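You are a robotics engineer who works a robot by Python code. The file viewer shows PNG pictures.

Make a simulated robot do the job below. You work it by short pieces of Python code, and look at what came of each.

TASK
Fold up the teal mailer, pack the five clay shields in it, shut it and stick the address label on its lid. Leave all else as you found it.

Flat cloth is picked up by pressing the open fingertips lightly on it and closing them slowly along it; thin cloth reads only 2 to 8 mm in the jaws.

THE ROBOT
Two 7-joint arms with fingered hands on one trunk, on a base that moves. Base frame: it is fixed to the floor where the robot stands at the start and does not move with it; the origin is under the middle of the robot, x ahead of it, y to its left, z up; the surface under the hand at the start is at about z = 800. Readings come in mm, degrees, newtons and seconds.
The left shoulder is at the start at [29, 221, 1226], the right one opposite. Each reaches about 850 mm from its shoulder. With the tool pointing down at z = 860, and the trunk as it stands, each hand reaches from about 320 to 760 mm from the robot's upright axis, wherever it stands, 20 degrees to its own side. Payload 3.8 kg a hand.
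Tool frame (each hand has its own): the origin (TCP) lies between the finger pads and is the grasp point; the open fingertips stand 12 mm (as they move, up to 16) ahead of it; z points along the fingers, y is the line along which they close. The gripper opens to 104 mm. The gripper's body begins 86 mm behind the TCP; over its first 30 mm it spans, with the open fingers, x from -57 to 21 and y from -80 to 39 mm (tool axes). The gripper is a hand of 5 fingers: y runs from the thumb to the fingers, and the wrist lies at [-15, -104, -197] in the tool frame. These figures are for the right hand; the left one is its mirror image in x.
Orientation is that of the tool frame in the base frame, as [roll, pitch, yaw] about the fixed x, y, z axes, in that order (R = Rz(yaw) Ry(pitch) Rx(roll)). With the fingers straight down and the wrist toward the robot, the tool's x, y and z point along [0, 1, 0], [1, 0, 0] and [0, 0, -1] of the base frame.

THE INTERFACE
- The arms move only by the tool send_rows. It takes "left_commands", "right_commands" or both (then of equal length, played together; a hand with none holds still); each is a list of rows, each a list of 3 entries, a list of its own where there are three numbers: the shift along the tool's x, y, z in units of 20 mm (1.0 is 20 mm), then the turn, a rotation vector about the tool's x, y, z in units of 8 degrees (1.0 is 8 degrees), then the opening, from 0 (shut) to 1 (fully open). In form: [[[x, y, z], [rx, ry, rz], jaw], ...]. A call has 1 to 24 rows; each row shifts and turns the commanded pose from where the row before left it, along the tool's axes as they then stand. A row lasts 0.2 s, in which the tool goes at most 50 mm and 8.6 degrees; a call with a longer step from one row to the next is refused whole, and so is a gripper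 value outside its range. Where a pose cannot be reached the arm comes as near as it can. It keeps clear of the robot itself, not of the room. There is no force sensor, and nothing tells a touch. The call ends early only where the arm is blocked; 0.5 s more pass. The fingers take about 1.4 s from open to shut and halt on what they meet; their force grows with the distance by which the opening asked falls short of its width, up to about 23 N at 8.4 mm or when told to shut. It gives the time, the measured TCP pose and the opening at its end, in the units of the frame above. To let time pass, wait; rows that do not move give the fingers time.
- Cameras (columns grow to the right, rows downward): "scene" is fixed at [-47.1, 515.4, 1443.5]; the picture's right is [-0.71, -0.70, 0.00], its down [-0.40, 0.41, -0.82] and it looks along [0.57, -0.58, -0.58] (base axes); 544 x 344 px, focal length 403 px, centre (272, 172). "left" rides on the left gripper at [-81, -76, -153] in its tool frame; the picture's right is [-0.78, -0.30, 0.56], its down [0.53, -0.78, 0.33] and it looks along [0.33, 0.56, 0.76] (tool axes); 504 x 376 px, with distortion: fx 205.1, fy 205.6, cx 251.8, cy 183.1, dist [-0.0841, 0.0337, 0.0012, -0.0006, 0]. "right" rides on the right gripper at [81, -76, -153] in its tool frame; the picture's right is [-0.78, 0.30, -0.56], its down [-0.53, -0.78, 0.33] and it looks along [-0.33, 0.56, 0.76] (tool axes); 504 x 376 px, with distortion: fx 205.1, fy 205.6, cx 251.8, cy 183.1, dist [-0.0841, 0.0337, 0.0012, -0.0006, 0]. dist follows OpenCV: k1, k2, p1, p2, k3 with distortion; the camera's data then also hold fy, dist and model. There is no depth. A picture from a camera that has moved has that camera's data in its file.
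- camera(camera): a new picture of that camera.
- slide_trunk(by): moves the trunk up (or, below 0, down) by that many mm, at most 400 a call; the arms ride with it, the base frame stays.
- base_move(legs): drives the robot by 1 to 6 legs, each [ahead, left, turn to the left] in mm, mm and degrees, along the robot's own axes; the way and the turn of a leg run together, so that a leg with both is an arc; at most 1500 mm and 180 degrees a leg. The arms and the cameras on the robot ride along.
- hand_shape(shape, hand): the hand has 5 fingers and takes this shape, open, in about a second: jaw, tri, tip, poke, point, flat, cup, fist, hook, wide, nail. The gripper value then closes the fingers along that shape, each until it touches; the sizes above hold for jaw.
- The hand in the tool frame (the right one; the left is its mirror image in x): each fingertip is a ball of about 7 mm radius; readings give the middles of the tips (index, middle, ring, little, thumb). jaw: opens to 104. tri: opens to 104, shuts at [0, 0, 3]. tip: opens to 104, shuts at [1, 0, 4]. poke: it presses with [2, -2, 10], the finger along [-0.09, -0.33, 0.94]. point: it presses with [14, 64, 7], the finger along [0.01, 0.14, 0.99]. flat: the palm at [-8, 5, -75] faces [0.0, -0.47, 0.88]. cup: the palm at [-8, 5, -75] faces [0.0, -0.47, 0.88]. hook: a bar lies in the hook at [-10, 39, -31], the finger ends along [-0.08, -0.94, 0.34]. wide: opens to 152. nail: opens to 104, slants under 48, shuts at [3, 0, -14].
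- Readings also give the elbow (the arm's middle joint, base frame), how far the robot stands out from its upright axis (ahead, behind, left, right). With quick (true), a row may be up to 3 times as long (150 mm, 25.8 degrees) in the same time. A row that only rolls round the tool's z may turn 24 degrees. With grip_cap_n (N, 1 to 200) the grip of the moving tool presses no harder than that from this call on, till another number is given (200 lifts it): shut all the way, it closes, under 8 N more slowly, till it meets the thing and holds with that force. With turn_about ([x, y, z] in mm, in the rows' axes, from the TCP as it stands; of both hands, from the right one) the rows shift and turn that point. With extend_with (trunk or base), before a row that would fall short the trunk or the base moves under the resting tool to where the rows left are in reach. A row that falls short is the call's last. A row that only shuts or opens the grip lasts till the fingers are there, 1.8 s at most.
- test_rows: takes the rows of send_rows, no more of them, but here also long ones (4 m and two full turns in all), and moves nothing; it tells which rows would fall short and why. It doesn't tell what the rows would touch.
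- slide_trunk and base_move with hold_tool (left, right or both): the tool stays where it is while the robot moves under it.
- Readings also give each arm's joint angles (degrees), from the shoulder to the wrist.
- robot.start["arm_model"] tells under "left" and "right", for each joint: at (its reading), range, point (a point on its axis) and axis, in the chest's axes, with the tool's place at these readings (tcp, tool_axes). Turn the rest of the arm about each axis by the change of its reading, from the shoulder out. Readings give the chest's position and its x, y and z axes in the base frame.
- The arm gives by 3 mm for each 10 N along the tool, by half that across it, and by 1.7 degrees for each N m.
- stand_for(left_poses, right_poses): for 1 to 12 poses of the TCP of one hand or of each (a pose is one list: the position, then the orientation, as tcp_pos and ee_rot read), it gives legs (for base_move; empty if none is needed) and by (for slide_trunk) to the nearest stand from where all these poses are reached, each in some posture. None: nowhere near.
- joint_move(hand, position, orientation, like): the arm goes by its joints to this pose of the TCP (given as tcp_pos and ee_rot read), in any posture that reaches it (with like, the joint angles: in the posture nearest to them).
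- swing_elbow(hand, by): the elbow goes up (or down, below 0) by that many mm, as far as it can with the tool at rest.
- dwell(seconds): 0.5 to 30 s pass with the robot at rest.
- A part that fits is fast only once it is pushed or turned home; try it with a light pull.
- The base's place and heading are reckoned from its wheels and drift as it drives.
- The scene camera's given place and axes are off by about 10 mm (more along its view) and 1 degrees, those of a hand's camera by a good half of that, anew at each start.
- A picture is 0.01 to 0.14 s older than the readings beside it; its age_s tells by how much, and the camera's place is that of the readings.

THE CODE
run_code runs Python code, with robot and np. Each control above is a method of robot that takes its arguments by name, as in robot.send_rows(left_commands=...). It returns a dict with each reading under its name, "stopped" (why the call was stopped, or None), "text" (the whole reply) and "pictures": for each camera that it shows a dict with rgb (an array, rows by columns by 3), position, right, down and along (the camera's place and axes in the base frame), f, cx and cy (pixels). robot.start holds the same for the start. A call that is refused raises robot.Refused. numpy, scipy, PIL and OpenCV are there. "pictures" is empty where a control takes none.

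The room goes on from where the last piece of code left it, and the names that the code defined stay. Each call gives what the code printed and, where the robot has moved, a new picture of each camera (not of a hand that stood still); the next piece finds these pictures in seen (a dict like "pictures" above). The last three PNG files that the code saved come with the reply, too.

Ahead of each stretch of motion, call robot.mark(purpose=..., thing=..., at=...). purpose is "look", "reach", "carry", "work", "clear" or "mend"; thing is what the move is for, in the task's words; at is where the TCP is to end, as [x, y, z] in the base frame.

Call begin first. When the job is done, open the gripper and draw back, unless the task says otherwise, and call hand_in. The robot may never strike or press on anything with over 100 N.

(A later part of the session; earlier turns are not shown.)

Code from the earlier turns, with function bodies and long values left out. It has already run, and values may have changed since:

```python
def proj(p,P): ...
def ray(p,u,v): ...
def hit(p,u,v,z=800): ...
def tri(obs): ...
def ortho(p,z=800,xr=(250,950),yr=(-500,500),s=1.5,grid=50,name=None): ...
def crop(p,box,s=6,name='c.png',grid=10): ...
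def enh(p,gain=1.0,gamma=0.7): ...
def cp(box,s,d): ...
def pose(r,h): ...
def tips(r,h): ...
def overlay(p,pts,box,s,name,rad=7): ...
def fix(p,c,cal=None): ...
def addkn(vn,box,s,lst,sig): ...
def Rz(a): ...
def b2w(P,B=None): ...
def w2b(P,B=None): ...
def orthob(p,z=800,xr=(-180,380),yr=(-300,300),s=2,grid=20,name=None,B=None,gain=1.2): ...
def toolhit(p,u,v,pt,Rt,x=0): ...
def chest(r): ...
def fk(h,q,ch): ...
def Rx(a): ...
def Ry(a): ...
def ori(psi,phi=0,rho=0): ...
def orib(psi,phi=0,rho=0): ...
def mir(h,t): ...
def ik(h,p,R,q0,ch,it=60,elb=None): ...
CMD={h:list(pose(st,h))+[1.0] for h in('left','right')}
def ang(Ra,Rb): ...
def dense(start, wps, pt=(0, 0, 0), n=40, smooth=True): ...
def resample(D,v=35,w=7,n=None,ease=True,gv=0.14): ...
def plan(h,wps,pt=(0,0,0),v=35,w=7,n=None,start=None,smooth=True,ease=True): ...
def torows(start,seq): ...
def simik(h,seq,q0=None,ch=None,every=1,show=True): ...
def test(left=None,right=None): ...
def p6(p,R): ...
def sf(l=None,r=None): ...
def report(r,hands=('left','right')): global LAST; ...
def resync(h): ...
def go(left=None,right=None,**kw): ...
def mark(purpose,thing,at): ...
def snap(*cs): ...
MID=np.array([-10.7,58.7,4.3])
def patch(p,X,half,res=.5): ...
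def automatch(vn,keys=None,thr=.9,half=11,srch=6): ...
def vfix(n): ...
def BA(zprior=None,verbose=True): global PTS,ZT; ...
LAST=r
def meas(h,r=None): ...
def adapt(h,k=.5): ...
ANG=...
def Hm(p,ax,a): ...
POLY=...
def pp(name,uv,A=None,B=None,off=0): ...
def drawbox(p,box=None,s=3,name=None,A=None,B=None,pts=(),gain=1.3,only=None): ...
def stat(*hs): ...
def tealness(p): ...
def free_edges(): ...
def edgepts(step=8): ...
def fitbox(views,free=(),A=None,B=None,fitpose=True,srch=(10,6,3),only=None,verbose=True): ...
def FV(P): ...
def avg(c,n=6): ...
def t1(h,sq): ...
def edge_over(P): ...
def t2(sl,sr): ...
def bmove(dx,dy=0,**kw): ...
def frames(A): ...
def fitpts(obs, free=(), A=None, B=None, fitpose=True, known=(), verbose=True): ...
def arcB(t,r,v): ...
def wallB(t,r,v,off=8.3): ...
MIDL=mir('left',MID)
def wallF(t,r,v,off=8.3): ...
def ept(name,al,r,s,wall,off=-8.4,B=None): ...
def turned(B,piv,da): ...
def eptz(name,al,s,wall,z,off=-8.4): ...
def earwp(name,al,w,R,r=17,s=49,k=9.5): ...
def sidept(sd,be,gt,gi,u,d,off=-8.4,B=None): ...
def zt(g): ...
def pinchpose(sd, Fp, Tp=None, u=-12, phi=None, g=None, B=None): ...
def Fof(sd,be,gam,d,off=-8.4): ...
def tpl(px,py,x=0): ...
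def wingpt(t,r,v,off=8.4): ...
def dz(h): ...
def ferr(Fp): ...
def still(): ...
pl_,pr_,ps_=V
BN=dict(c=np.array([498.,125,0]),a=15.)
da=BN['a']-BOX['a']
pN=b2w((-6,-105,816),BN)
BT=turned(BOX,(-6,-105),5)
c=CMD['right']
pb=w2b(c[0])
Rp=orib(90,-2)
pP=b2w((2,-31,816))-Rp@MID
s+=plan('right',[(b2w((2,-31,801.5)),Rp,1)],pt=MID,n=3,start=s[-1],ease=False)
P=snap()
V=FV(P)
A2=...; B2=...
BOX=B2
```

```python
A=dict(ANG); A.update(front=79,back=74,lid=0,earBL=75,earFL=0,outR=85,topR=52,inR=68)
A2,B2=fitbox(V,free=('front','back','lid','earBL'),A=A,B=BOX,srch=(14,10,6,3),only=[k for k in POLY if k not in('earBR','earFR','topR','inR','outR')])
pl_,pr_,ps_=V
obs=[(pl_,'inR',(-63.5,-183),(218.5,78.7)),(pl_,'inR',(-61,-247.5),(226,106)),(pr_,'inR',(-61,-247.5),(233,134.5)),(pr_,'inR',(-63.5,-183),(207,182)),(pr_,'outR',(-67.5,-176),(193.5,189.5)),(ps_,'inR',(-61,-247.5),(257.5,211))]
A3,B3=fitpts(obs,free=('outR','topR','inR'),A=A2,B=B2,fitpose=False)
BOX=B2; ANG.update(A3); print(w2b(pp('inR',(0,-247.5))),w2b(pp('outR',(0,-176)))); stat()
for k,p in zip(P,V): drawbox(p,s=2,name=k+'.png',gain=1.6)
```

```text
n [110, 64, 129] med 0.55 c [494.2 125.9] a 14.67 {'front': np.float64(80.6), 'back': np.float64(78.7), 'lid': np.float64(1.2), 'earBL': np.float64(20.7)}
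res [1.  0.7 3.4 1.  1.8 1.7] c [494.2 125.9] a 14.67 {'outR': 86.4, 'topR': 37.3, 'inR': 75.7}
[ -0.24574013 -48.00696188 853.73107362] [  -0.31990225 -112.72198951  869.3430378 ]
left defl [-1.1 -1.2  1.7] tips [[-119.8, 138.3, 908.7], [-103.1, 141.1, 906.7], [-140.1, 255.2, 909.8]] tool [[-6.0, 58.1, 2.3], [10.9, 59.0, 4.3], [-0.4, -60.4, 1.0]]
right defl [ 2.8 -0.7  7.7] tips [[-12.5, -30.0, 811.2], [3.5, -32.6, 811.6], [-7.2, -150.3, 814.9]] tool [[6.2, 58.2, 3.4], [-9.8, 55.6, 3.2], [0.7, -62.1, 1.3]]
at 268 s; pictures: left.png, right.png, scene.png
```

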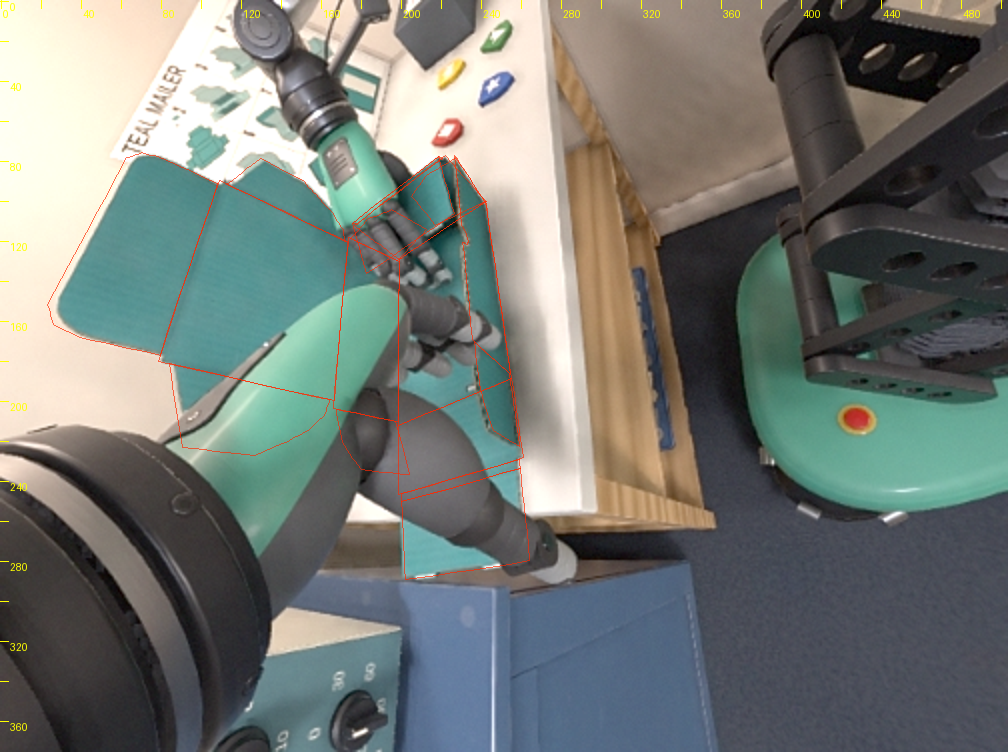

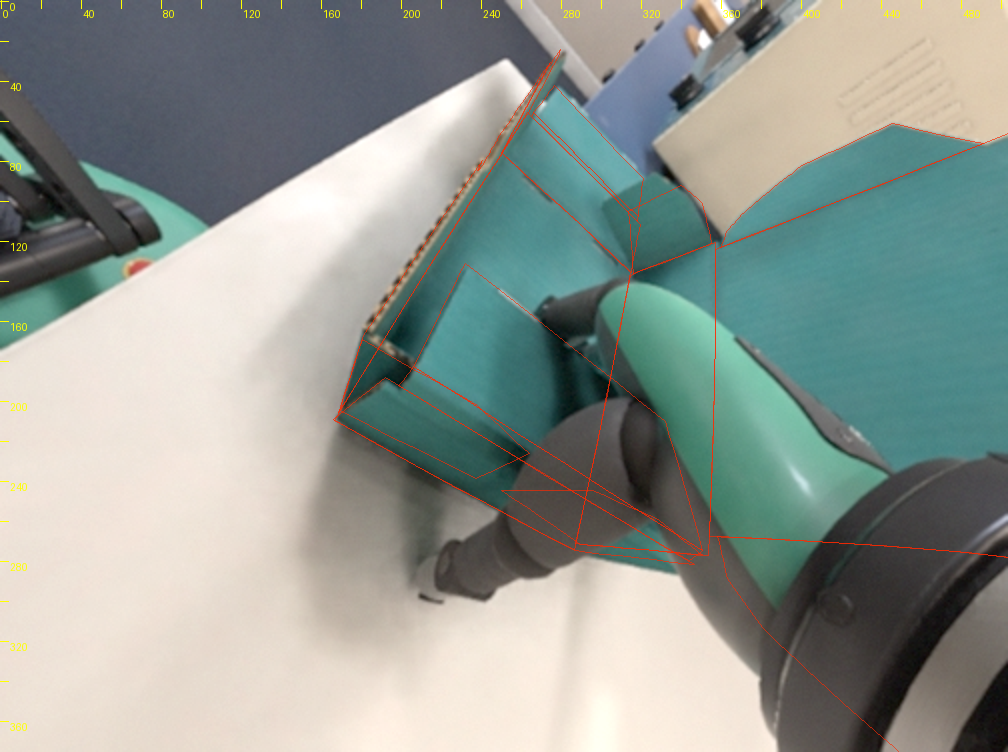

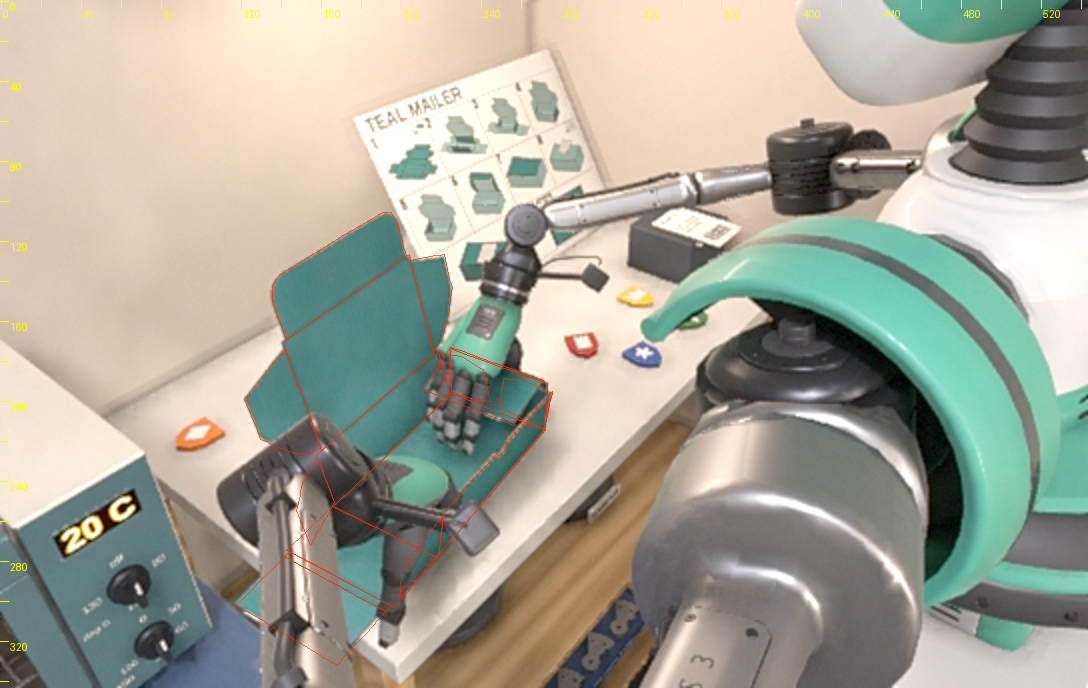

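```python
import inspect
ANG['earBL']=75
P=snap(); V=FV(P)
crop(enh(V[0],1.3),(0,0,504,376),2,'a.png',grid=50)
crop(enh(V[1],1.3),(0,0,504,376),2,'b.png',grid=50)
crop(enh(V[2],1.3),(100,60,400,300),4,'c.png',grid=20)
stat()
print(LAST['text'])
```

```text
left defl [-1.1 -1.2  1.7] tips [[-119.8, 138.3, 908.7], [-103.1, 141.1, 906.7], [-140.1, 255.2, 909.8]] tool [[-6.0, 58.1, 2.3], [10.9, 59.0, 4.3], [-0.4, -60.4, 1.0]]
right defl [ 2.8 -0.7  7.7] tips [[-12.5, -30.0, 811.2], [3.5, -32.6, 811.6], [-7.2, -150.3, 814.9]] tool [[6.2, 58.2, 3.4], [-9.8, 55.6, 3.2], [0.7, -62.1, 1.3]]
t: 266.2
left_tcp_pos: [322.0, 283.8, 910.9]
left_ee_rot: [179.9, -0.1, 27.2]
left_finger_gap: 96.5
left_shape: jaw
left_fingertips: [[-6.0, 58.1, 2.3], [10.9, 59.0, 4.3], [27.7, 60.7, 0.1], [43.0, 56.5, -18.7], [-0.4, -60.4, 1.0]]
left_joint angles: [81.0, 112.4, -90.9, 138.2, 110.9, -47.6, -50.1]
left_elbow: [-9.0, 500.6, 1196.0]
right_tcp_pos: [510.3, 39.0, 815.4]
right_ee_rot: [-179.3, 0.6, -165.4]
right_finger_gap: 93.5
right_shape: jaw
right_fingertips: [[6.2, 58.2, 3.4], [-9.8, 55.6, 3.2], [-27.8, 58.8, -0.2], [-41.9, 56.1, -18.0], [0.7, -62.1, 1.3]]
right_joint angles: [76.0, 21.4, -86.8, 74.9, 104.1, -59.6, -61.6]
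right_elbow: [337.8, -302.5, 1073.4]
right joints allow a turn about the tool's z of: [220.0, -60.0]
trunk travel left (down, up): [-249.0, 207.0]
robot x, y, heading: [30.4, -1.7, -0.1]
stands out: [574.0, 347.0, 565.0, 369.0]
chest position: [33.5, -2.6, 1176.3]
chest axes: [[0.9935, -0.0013, -0.1135], [0.0014, 1.0, 0.0008], [0.1135, -0.0009, 0.9935]]
at 270 s; pictures: a.png, b.png, c.png
```

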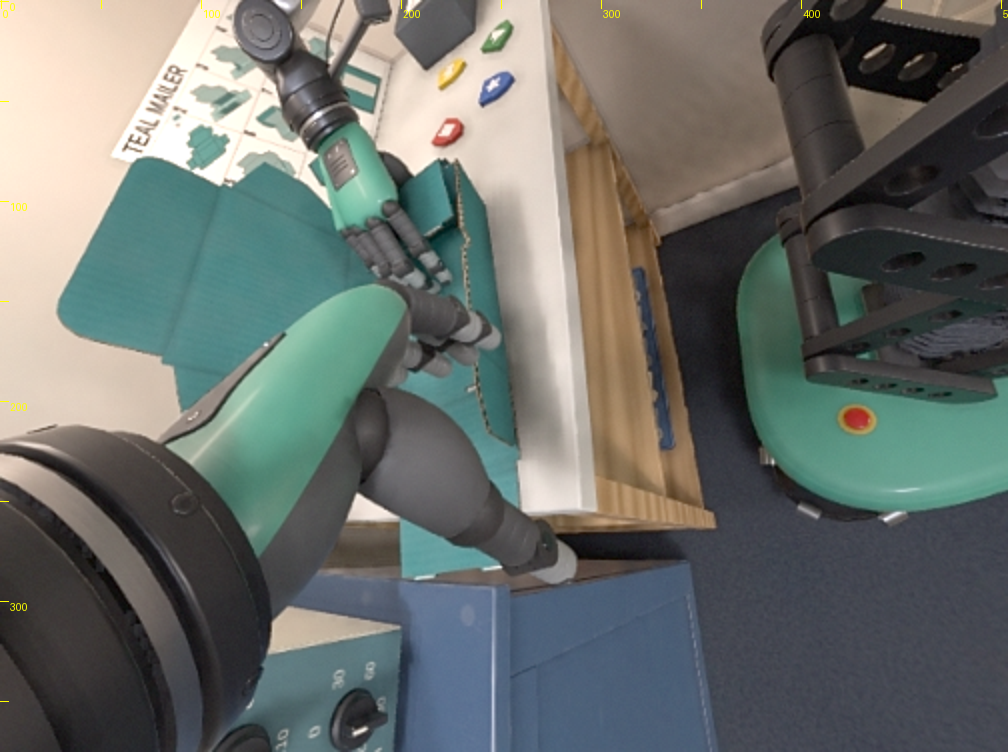

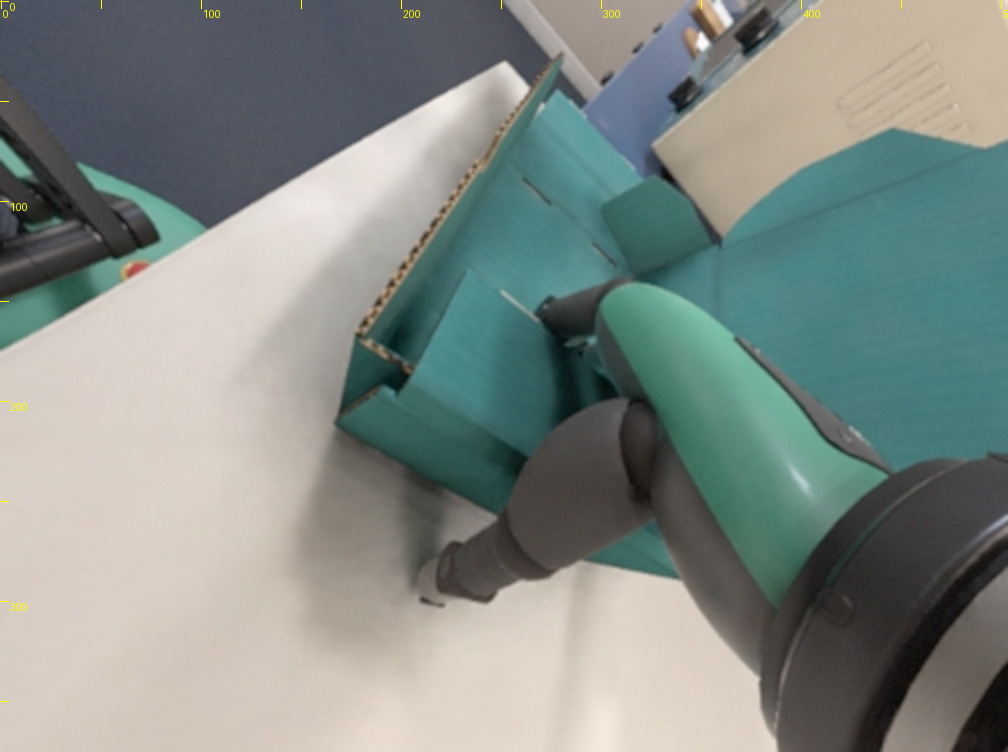

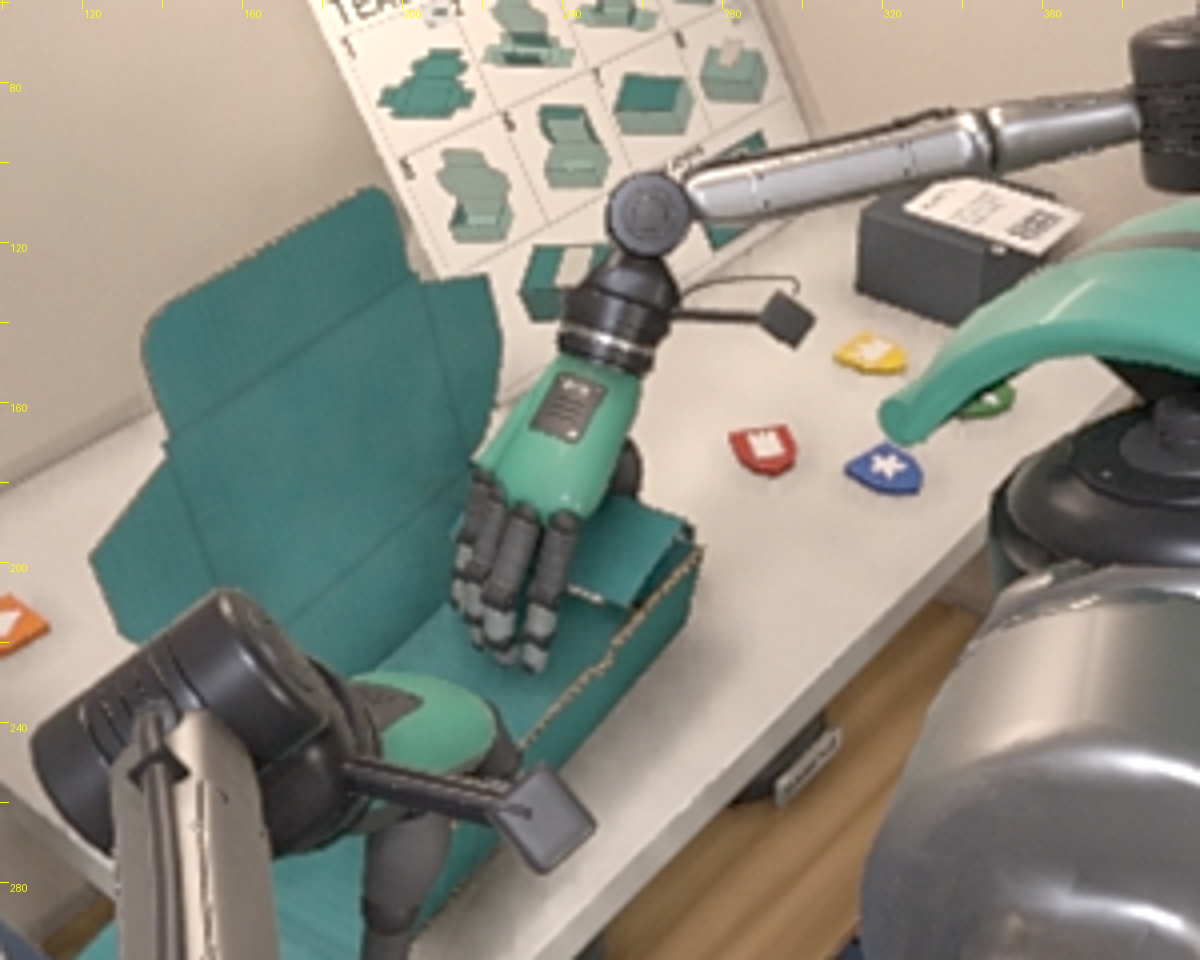

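```python
print({k:np.round(v,1).tolist() for k,v in POLY.items() if k in('earFR','outR','topR','inR','earFL')})
for psi in (-20,-10,0):
    R=orib(psi,2)
    s=plan('left',[(b2w((-85,10,910)),orib((psi-78)/2,1),1.0),(b2w((-54,-107,897)),R,1.0)],pt=MIDL,v=40,w=7.5)
    print(psi,len(s)); t2(s,None)
    try: print(simik('left',s))
    except Exception as e: print(e)
for n,d in (('outR',176),('topR',183),('inR',247.5)):
    print(n,w2b(pp(n,(-50,-d))).round(1))
drawbox(V[1],(150,100,330,280),5,'a.png',only=['outR','topR','inR','front','earFR'])
```

```text
{'earFL': [[-70.0, 105.0], [-70.0, 167.5], [-116.0, 167.5], [-129.0, 142.0], [-131.0, 105.0]], 'earFR': [[-70.0, -105.0], [-70.0, -167.5], [-116.0, -167.5], [-129.0, -142.0], [-131.0, -105.0]], 'outR': [[-67.5, -108.5], [-67.5, -176.0], [67.5, -176.0], [67.5, -108.5]], 'topR': [[-63.5, -176.0], [-63.5, -183.0], [63.5, -183.0], [63.5, -176.0]], 'inR': [[-63.5, -183.0], [-61.0, -247.5], [61.0, -247.5], [63.5, -183.0]]}
-20 9
9 ['left hand would fall short: row 2, 3, 4, 5, 6, 7, 8, 9 (row 2: joint 4 at its end (1 is at the shoulder); short by 18.0 mm and 3.0 degrees; another po']
0 [326. 267. 911.] q [ 80. 111. -90. 141. 106. -44. -41.] e0.0 elb [  -1.  502. 1195.] wr [ 285.  365. 1108.]
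1 [332. 230. 913.] q [ 101.  105. -109.  141.   95.  -47.  -24.] e17.9 elb [  26.  508. 1160.] wr [ 302.  336. 1105.]
2 [340. 193. 913.] q [ 137.   99. -144.  141.   83.  -50.   -4.] e31.4 elb [  69.  510. 1138.] wr [ 318.  297. 1105.]
3 [350. 156. 913.] q [ 136.   79. -145.  141.   73.  -41.   25.] e38.9 elb [ 144.  502. 1200.] wr [ 329.  246. 1108.]
4 [360. 121. 913.] q [ 138.   57. -146.  141.   60.  -38.   61.] e38.6 elb [ 219.  455. 1268.] wr [ 330.  187. 1111.]
5 [372.  87. 911.] q [ 142.   34. -147.  141.   48.  -39.   98.] e28.9 elb [ 267.  368. 1334.] wr [ 316.  132. 1110.]
6 [386.  53. 907.] q [ 135.   30. -139.  143.   42.  -55.  115.] e0.0 elb [ 294.  345. 1318.] wr [ 284.   98. 1101.]
7 [401.  20. 902.] q [ 130.   21. -132.  136.   48.  -61.  121.] e0.0 elb [ 319.  302. 1309.] wr [ 294.   52. 1096.]
8 [409.   4. 899.] q [ 128.   17. -129.  132.   52.  -64.  123.] e0.0 elb [ 328.  280. 1304.] wr [ 300.   29. 1093.]
[ 127.50119754   16.74918128 -129.35705931  132.38953113   51.67027543  -63.87147488  122.96956003]
-10 11
11 ['left hand would fall short: row 2, 3, 4, 5, 6, 7, 8, 9, 10, 11 (row 2: joint 4 at its end (1 is at the shoulder); short by 11.0 mm and 2.0 degrees; an']
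0 [325. 270. 910.] q [ 80. 112. -90. 141. 106. -45. -43.] e0.0 elb [  -3.  501. 1195.] wr [ 285.  368. 1108.]
1 [330. 239. 912.] q [ 100.  107. -108.  141.   97.  -48.  -27.] e16.7 elb [  17.  506. 1161.] wr [ 299.  345. 1105.]
2 [335. 208. 913.] q [ 135.  104. -141.  141.   86.  -53.  -11.] e30.8 elb [  45.  506. 1122.] wr [ 313.  315. 1104.]
3 [342. 178. 913.] q [ 138.   90. -147.  141.   79.  -46.   10.] e41.1 elb [ 102.  511. 1165.] wr [ 325.  276. 1106.]
4 [349. 148. 913.] q [ 138.   72. -147.  141.   70.  -40.   39.] e46.2 elb [ 171.  490. 1225.] wr [ 333.  227. 1110.]
5 [358. 118. 913.] q [ 139.   52. -146.  141.   59.  -40.   71.] e44.5 elb [ 234.  437. 1284.] wr [ 330.  172. 1113.]
6 [367.  89. 912.] q [ 143.   30. -146.  141.   52.  -41.  103.] e34.7 elb [ 270.  349. 1346.] wr [ 315.  122. 1112.]
7 [378.  61. 909.] q [ 147.   13. -145.  141.   50.  -43.  127.] e17.7 elb [ 276.  270. 1378.] wr [ 295.   85. 1106.]
8 [391.  33. 906.] q [ 143.   10. -140.  139.   52.  -52.  135.] e0.0 elb [ 289.  248. 1369.] wr [ 282.   59. 1100.]
9 [404.   6. 901.] q [ 140.    4. -135.  132.   60.  -55.  137.] e0.0 elb [ 300.  216. 1359.] wr [ 293.   19. 1095.]
10 [411.  -7. 899.] q [ 139.    1. -134.  128.   64.  -57.  138.] e0.0 elb [ 304.  201. 1353.] wr [ 299.   -1. 1093.]
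[ 138.54580883    0.90600652 -133.63561558  128.40574123   64.49234943  -57.11186742  137.555722  ]
0 12
12 ['left hand would fall short: row 2, 3, 4, 5, 6, 7, 8, 9, 10, 11, 12 (row 2: joint 4 at its end (1 is at the shoulder); short by 10.0 mm and 2.0 degrees']
0 [325. 271. 910.] q [ 80. 112. -90. 141. 107. -45. -43.] e0.0 elb [  -4.  501. 1195.] wr [ 284.  369. 1108.]
1 [328. 242. 912.] q [ 100.  108. -108.  141.   97.  -48.  -28.] e17.1 elb [  13.  505. 1160.] wr [ 297.  348. 1105.]
2 [332. 213. 913.] q [ 136.  107. -142.  141.   86.  -55.  -12.] e32.0 elb [  36.  503. 1112.] wr [ 310.  321. 1103.]
3 [338. 184. 913.] q [ 139.   93. -147.  141.   80.  -48.    8.] e43.6 elb [  89.  511. 1153.] wr [ 323.  284. 1105.]
4 [344. 156. 913.] q [ 138.   75. -147.  141.   71.  -42.   35.] e50.3 elb [ 158.  496. 1214.] wr [ 332.  237. 1110.]
5 [352. 128. 913.] q [ 137.   56. -145.  141.   62.  -43.   67.] e50.4 elb [ 224.  450. 1271.] wr [ 331.  181. 1114.]
6 [360. 100. 913.] q [ 142.   33. -146.  141.   56.  -43.   99.] e42.4 elb [ 267.  363. 1338.] wr [ 317.  126. 1115.]
7 [370.  73. 911.] q [ 150.   10. -146.  141.   54.  -40.  128.] e26.6 elb [ 266.  256. 1390.] wr [ 296.   86. 1109.]
8 [382.  46. 908.] q [ 147.    8. -141.  142.   52.  -51.  140.] e0.0 elb [ 278.  242. 1381.] wr [ 273.   67. 1103.]
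9 [394.  21. 905.] q [ 144.    3. -136.  135.   62.  -54.  141.] e0.0 elb [ 288.  211. 1373.] wr [ 283.   28. 1099.]
10 [408.  -4. 901.] q [ 141.   -3. -133.  127.   71.  -58.  142.] e0.0 elb [ 296.  184. 1361.] wr [ 296.  -11. 1095.]
11 [415. -17. 899.] q [ 139.   -5. -132.  123.   75.  -60.  142.] e0.0 elb [ 299.  171. 1353.] wr [ 303.  -30. 1093.]
[ 139.10443085   -4.88417535 -132.07777967  123.28783635   74.98542964  -59.54207633  141.52867154]
outR [ -50.3 -112.7  869.1]
topR [ -50.3 -108.8  874.9]
inR [-50.2 -48.  853.5]
at 274 s; pictures: scene, right, a.png
```

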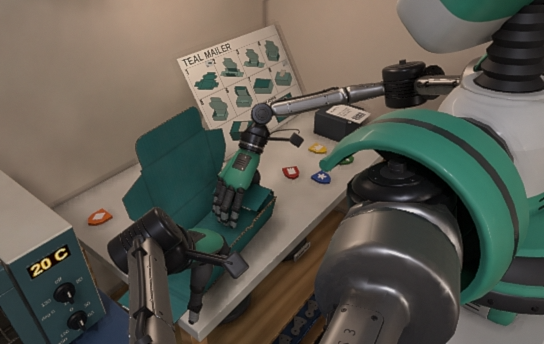

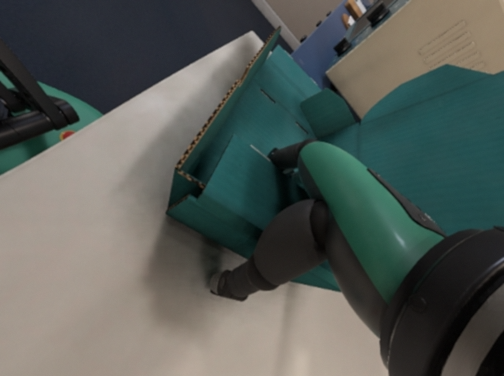

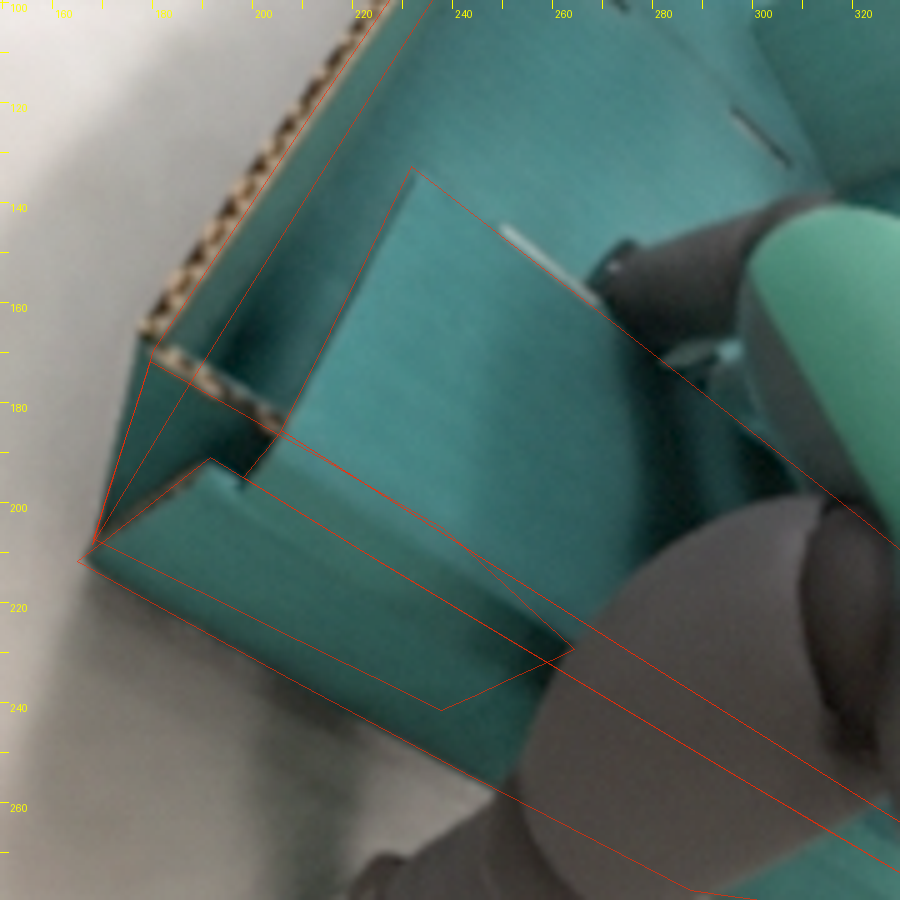

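```python
s=plan('left',[(b2w((-76,20,910)),orib(-76,0),1.0),(b2w((-66,-70,905)),orib(-52,0),1.0),(b2w((-55,-108,895)),orib(-20,0),1.0)],pt=MIDL,v=40,w=7.5)
t2(s,None); simik('left',s)
```

```text
12 ['every row is in reach']
0 [333. 268. 911.] q [ 80. 109. -90. 138. 108. -47. -45.] e0.0 elb [  10.  505. 1191.] wr [ 298.  368. 1108.]
1 [350. 234. 913.] q [ 80. 101. -88. 139. 101. -45. -33.] e0.0 elb [  47.  511. 1182.] wr [ 315.  333. 1110.]
2 [367. 199. 914.] q [ 80.  93. -86. 139.  93. -45. -22.] e0.0 elb [  87.  512. 1170.] wr [ 330.  298. 1111.]
3 [379. 165. 914.] q [ 80.  85. -86. 139.  84. -46.  -8.] e0.0 elb [ 124.  507. 1159.] wr [ 339.  262. 1112.]
4 [385. 130. 913.] q [ 80.  78. -87. 141.  69. -48.  14.] e0.0 elb [ 158.  498. 1149.] wr [ 333.  222. 1111.]
5 [391.  96. 911.] q [ 79.  70. -87. 141.  57. -54.  33.] e0.0 elb [ 197.  482. 1136.] wr [ 327.  181. 1109.]
6 [395.  70. 909.] q [ 79.  62. -87. 141.  48. -61.  48.] e0.0 elb [ 230.  462. 1124.] wr [ 321.  146. 1107.]
7 [398.  51. 908.] q [ 78.  55. -87. 140.  42. -69.  60.] e0.0 elb [ 255.  441. 1113.] wr [ 316.  118. 1105.]
8 [401.  34. 905.] q [ 77.  48. -87. 138.  39. -77.  69.] e0.0 elb [ 278.  417. 1103.] wr [ 311.   89. 1103.]
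9 [405.  19. 903.] q [ 77.  42. -87. 136.  36. -84.  78.] e0.0 elb [ 297.  391. 1093.] wr [ 308.   62. 1100.]
10 [408.   7. 901.] q [ 76.  36. -88. 133.  34. -91.  85.] e0.0 elb [ 311.  367. 1085.] wr [ 307.   38. 1098.]
11 [409.   2. 899.] q [ 76.  34. -87. 131.  34. -94.  88.] e0.0 elb [ 316.  356. 1081.] wr [ 306.   27. 1097.]
at 276 s; pictures: scene
```

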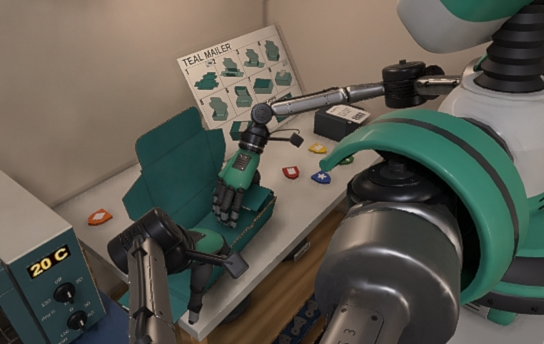

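```python
mark('reach','teal mailer: top of the right side wall',s[-1][0])
r=go(s,None); stat()
P=snap(); V=FV(P)
T=tips(LAST,'left')
drawbox(V[0],(130,40,380,290),4,'a.png',only=['outR','topR','inR','front'],pts=T)
drawbox(V[1],(130,80,330,280),5,'b.png',only=['outR','topR','inR','front'],pts=T)
crop(enh(V[2],1.3),(180,120,340,280),6,'c.png',grid=20)
```

```text
left t 280.5 tcp [409.3   2.2 899.7] err [ 0.5 -0.1  0.4] rot [ 0.1 -0.2  0. ] gap 96.5 q [ 75.  33. -88. 131.  33. -94.  88.] elb [ 317.  356. 1083.]
right t 280.5 tcp [508.8  43.2 814.2] err [1.2 4.8 6.4] rot [ 1.8 -0.1 -0.1] gap 91.2 q [ 76.  21. -87.  74. 104. -59. -62.] elb [ 337. -298. 1073.]
["left joints allow a turn about the tool's z of: [250.0, -80.0]"]
left defl [0.5 0.2 0.9] tips [[-60.8, -123.7, 897.6], [-54.2, -108.1, 895.6], [-170.3, -78.0, 898.5]] tool [[-6.0, 58.1, 2.3], [10.9, 59.0, 4.3], [-0.4, -60.4, 1.0]]
right defl [2.  4.4 7.2] tips [[-13.0, -25.6, 810.4], [4.6, -25.2, 809.8], [-8.3, -137.4, 813.6]] tool [[6.2, 58.2, 3.4], [-11.4, 58.5, 4.2], [1.6, -53.7, 0.9]]
at 282 s; pictures: scene, left, a.png, b.png, c.png
```

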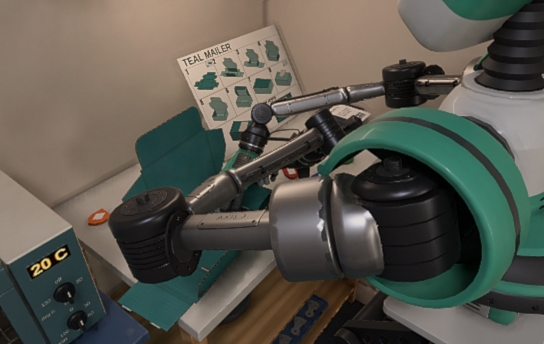

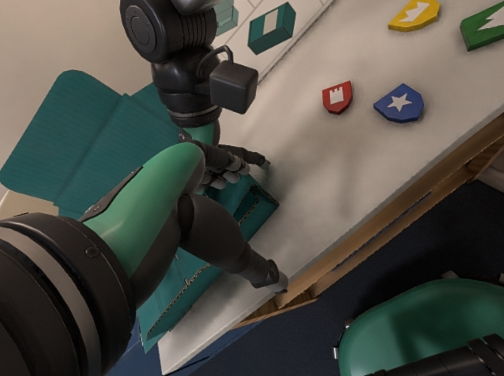

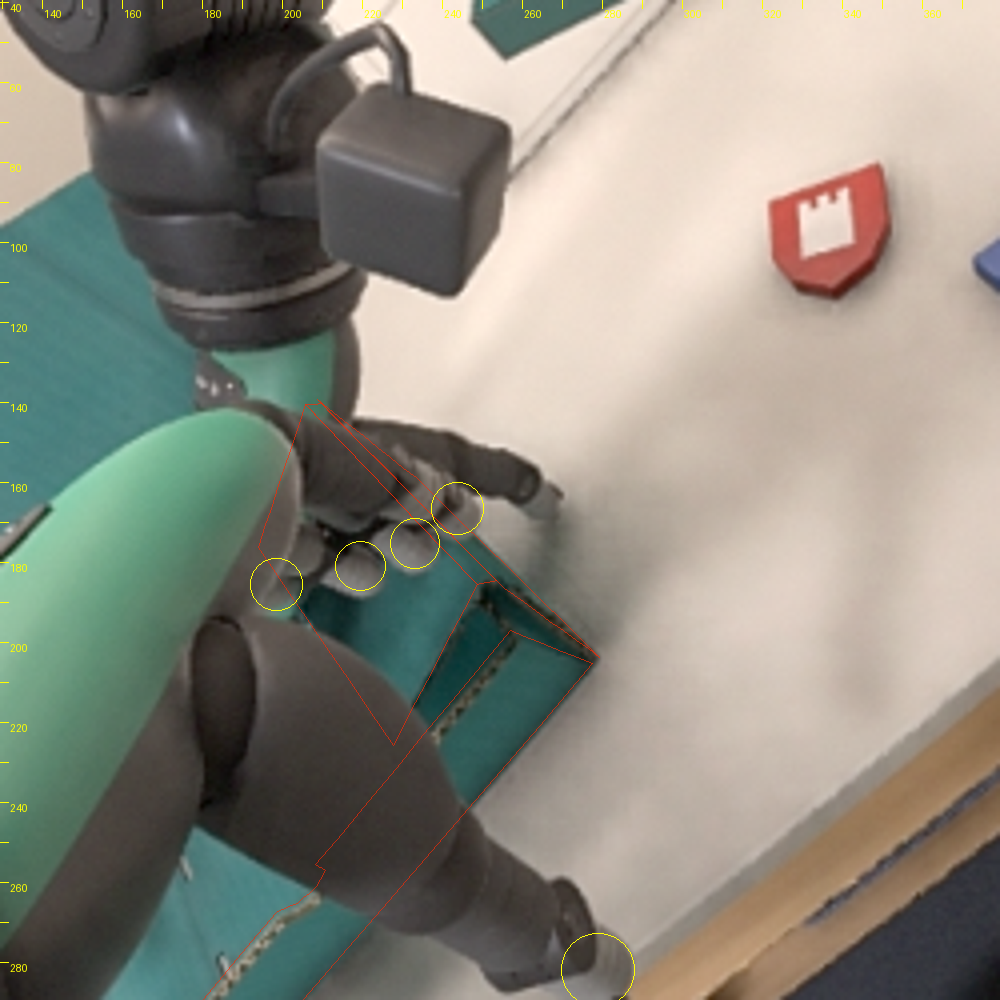

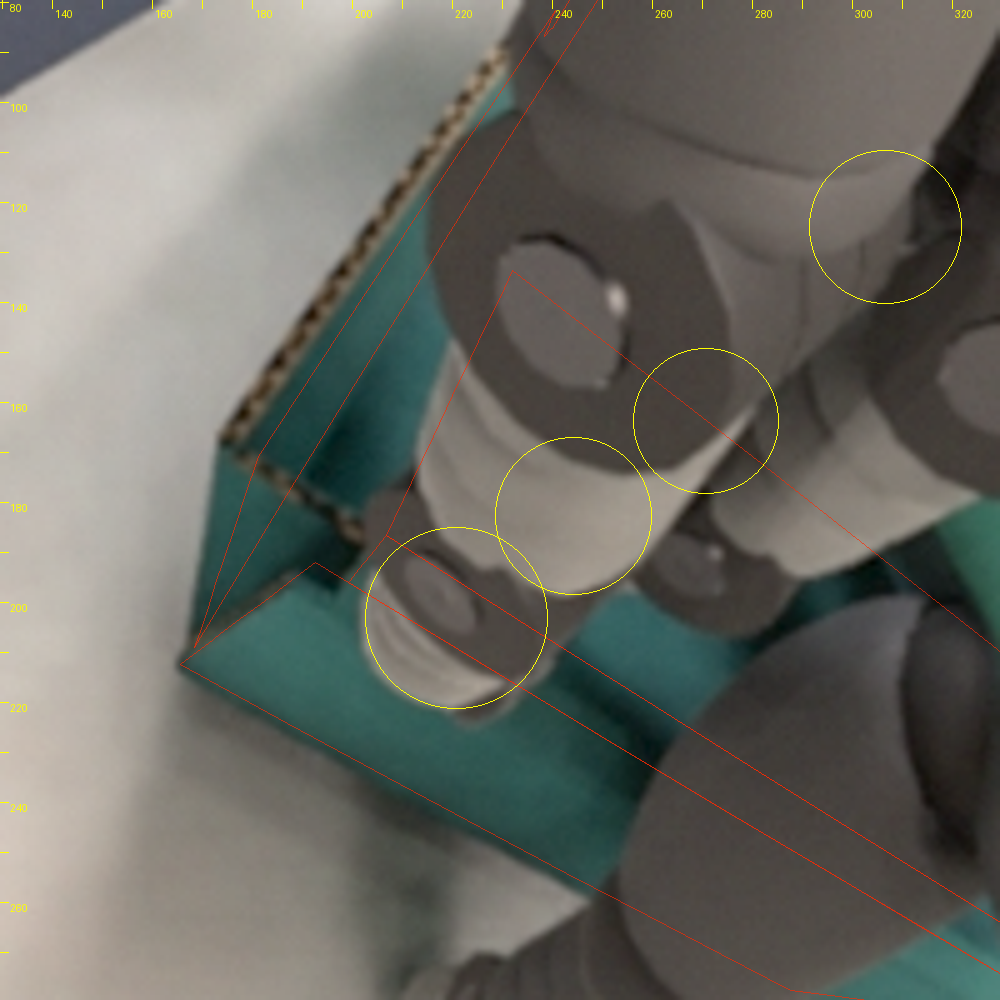

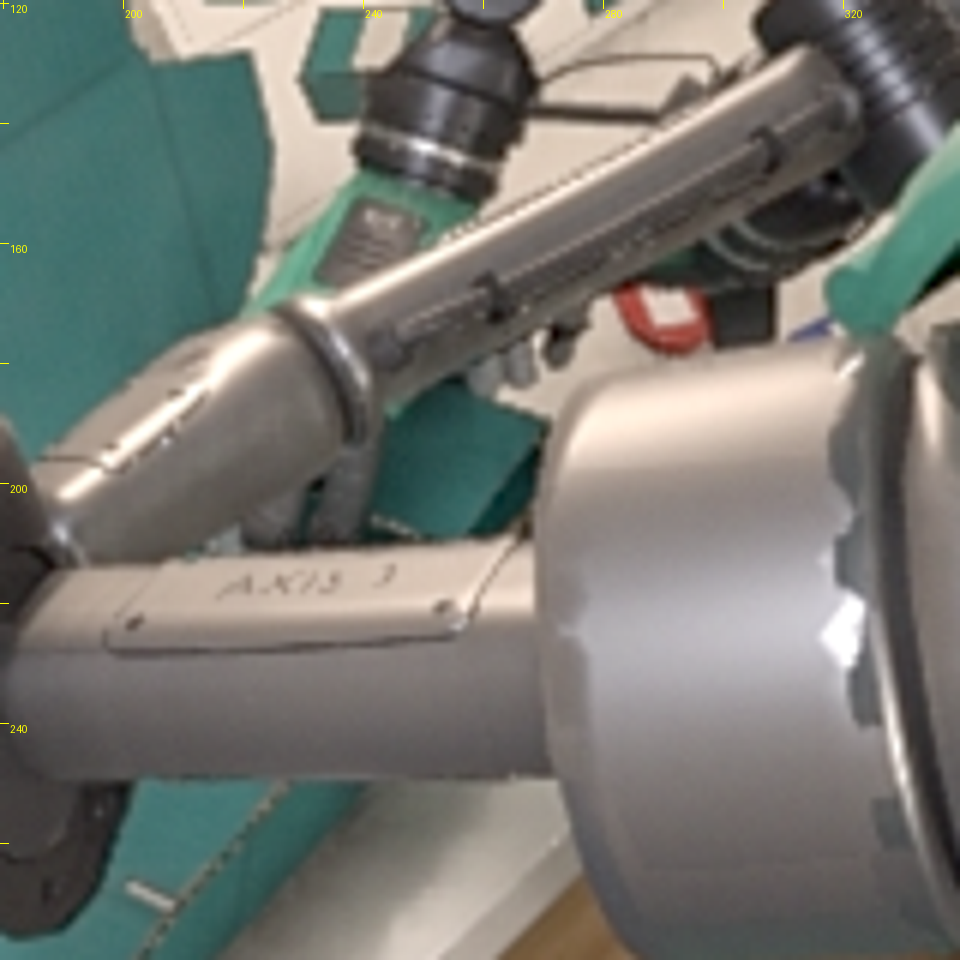

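```python
print(LAST['text'])
drawbox(V[1],(130,180,380,376),4,'a.png',only=['outR','topR','inR','front'],pts=tips(LAST,'right'))
drawbox(V[0],(190,120,300,230),9,'b.png',only=['outR','topR','inR','front'],pts=tips(LAST,'right')[[4]],gain=1.8)
crop(enh(V[1],1.3),(0,0,504,376),2,'c.png',grid=50)
```

```text
t: 280.5
left_tcp_pos: [409.3, 2.2, 899.7]
left_ee_rot: [179.8, -0.1, 84.7]
left_finger_gap: 96.5
left_shape: jaw
left_fingertips: [[-6.0, 58.1, 2.3], [10.9, 59.0, 4.3], [27.7, 60.7, 0.1], [43.0, 56.5, -18.7], [-0.4, -60.4, 1.0]]
left_joint angles: [75.4, 33.3, -87.6, 130.8, 33.4, -94.3, 88.2]
left_elbow: [317.1, 356.2, 1083.4]
right_tcp_pos: [508.8, 43.2, 814.2]
right_ee_rot: [-179.7, 0.6, -165.3]
right_finger_gap: 91.2
right_shape: jaw
right_fingertips: [[6.2, 58.2, 3.4], [-11.4, 58.5, 4.2], [-27.8, 58.8, -0.2], [-42.7, 58.0, -19.6], [1.6, -53.7, 0.9]]
right_joint angles: [75.6, 21.0, -86.8, 74.5, 104.3, -59.3, -62.0]
right_elbow: [337.1, -298.0, 1073.2]
left joints allow a turn about the tool's z of: [250.0, -80.0]
trunk travel left (down, up): [-249.0, 207.0]
robot x, y, heading: [30.4, -1.6, -0.1]
stands out: [574.0, 347.0, 411.0, 367.0]
chest position: [31.8, -0.3, 1178.8]
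chest axes: [[0.9937, -0.0011, -0.1121], [0.0011, 1.0, -0.0001], [0.1121, 0.0, 0.9937]]
at 282 s; pictures: a.png, b.png, c.png
```

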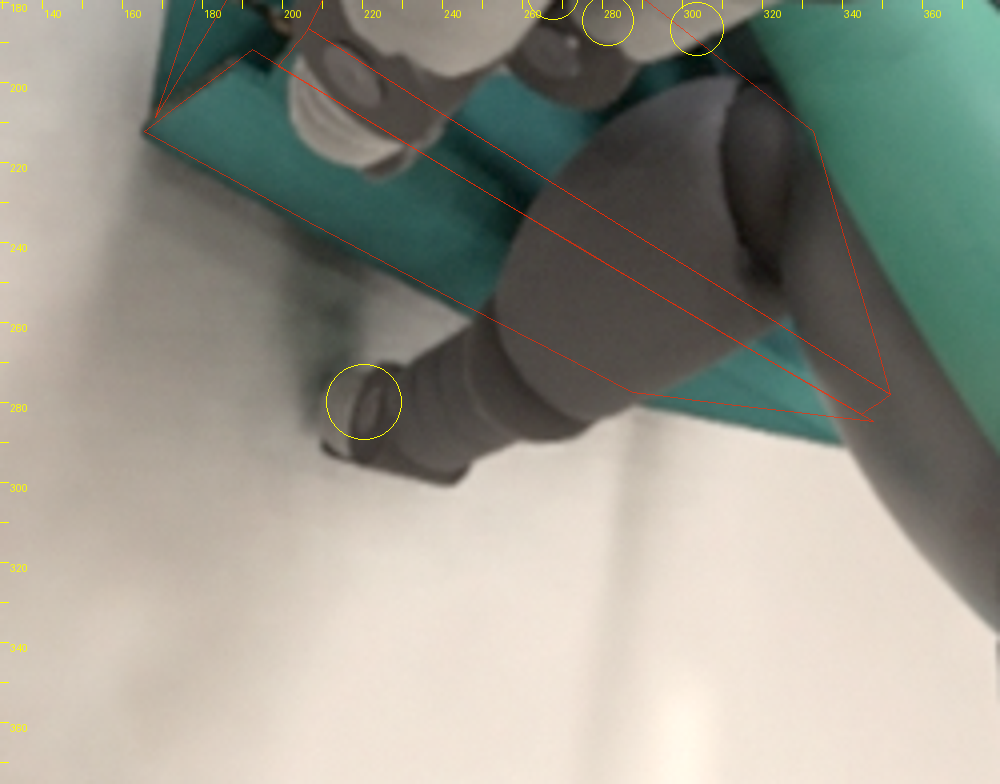

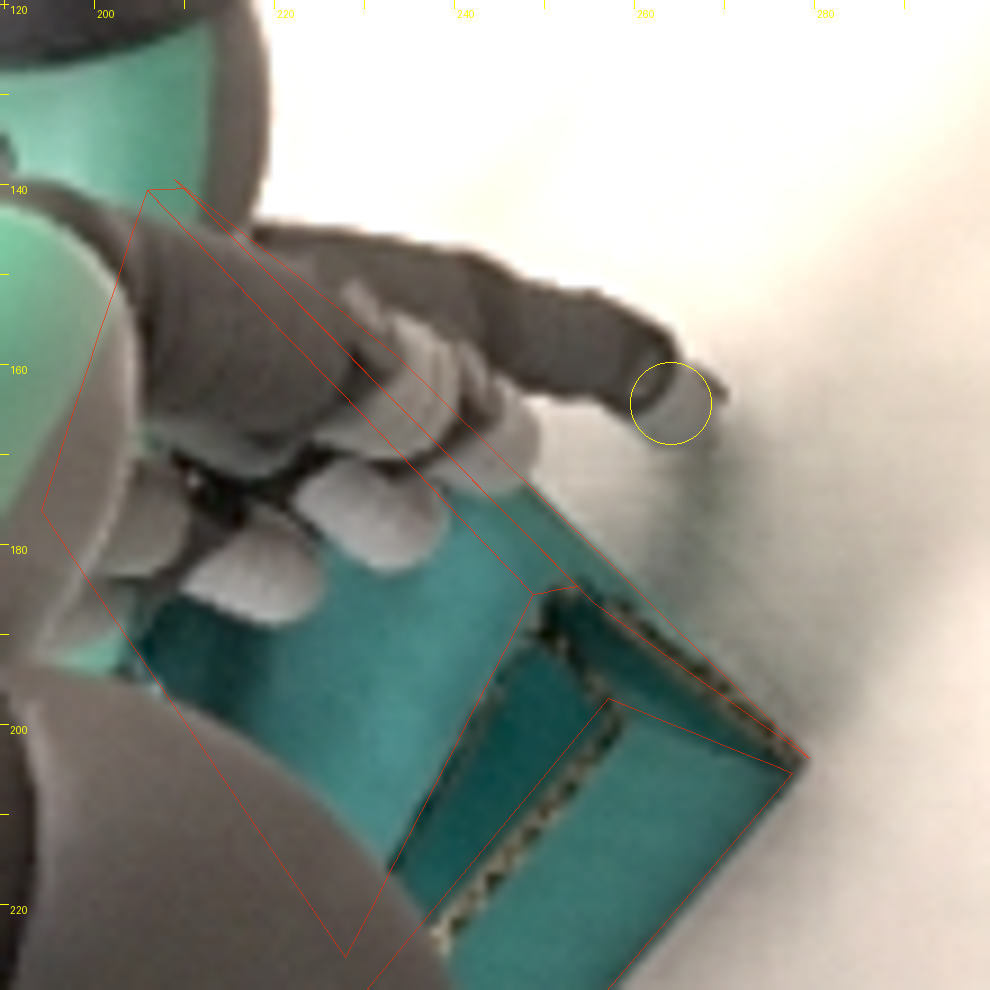

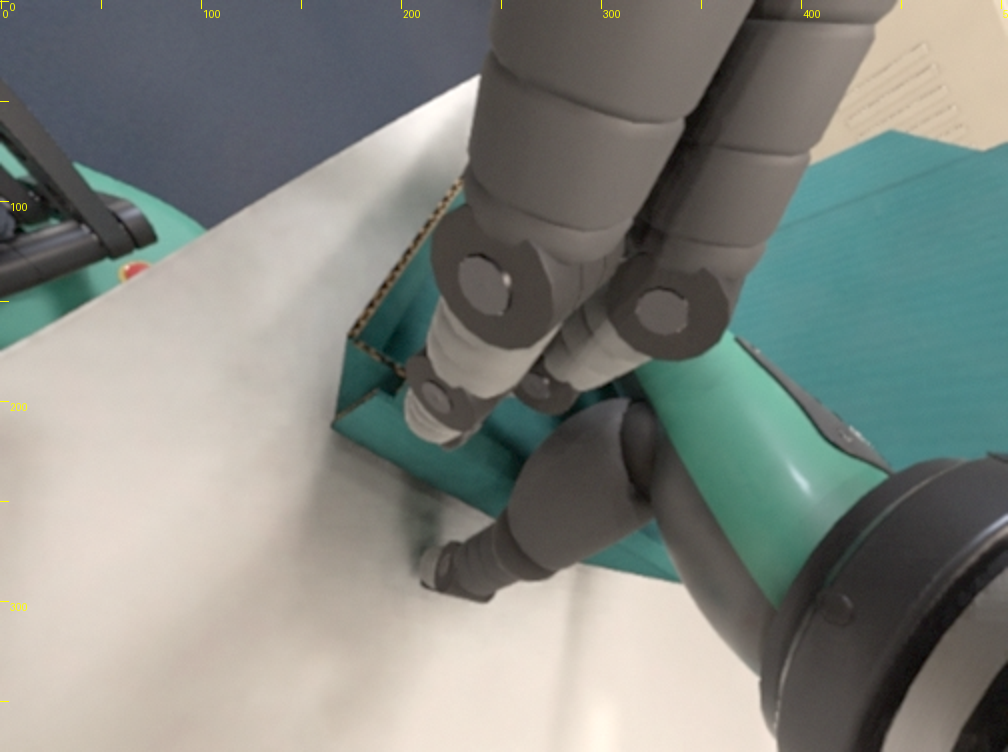

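```python
R=orib(-20,0)
s=plan('left',[(b2w((-54,-108,884)),R,1.0),(b2w((-54,-105.5,874)),R,1.0)],pt=MIDL,v=5)
mark('work','teal mailer: press the top of the right side wall down',s[-1][0])
r=go(s,None); stat()
P=snap(); V=FV(P); T=tips(LAST,'left')
drawbox(V[0],(190,130,300,240),9,'a.png',only=['outR','topR','inR','front'],pts=T[:2],gain=1.6)
crop(enh(V[1],1.3),(130,80,330,280),5,'b.png',grid=20)
crop(enh(V[2],1.3),(140,100,340,300),5,'c.png',grid=20)
```

```text
left t 284.1 tcp [411.1   4.  884.4] err [ 1.9 -1.   6.1] rot [-0.1 -1.4  0. ] gap 96.3 q [ 74.  34. -90. 130.  29. -92.  89.] elb [ 312.  361. 1073.]
right t 284.1 tcp [508.5  43.  814.4] err [0.9 4.6 6.6] rot [ 1.7 -0.2 -0.2] gap 91.3 q [ 76.  21. -87.  74. 104. -59. -62.] elb [ 337. -298. 1073.]
["left joints allow a turn about the tool's z of: [180.0, -80.0]"]
left defl [ 1.5 -1.1  6. ] tips [[-58.6, -122.4, 883.5], [-52.0, -106.9, 881.5], [-168.1, -76.7, 881.9]] tool [[-6.0, 58.1, 2.3], [10.9, 59.0, 4.3], [-0.4, -60.4, 1.0]]
right defl [2.  4.1 6.6] tips [[-13.2, -25.7, 810.5], [4.4, -25.4, 809.9], [-8.8, -137.6, 813.9]] tool [[6.2, 58.2, 3.4], [-11.4, 58.5, 4.2], [1.6, -53.7, 0.9]]
at 286 s; pictures: scene, left, a.png, b.png, c.png
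```

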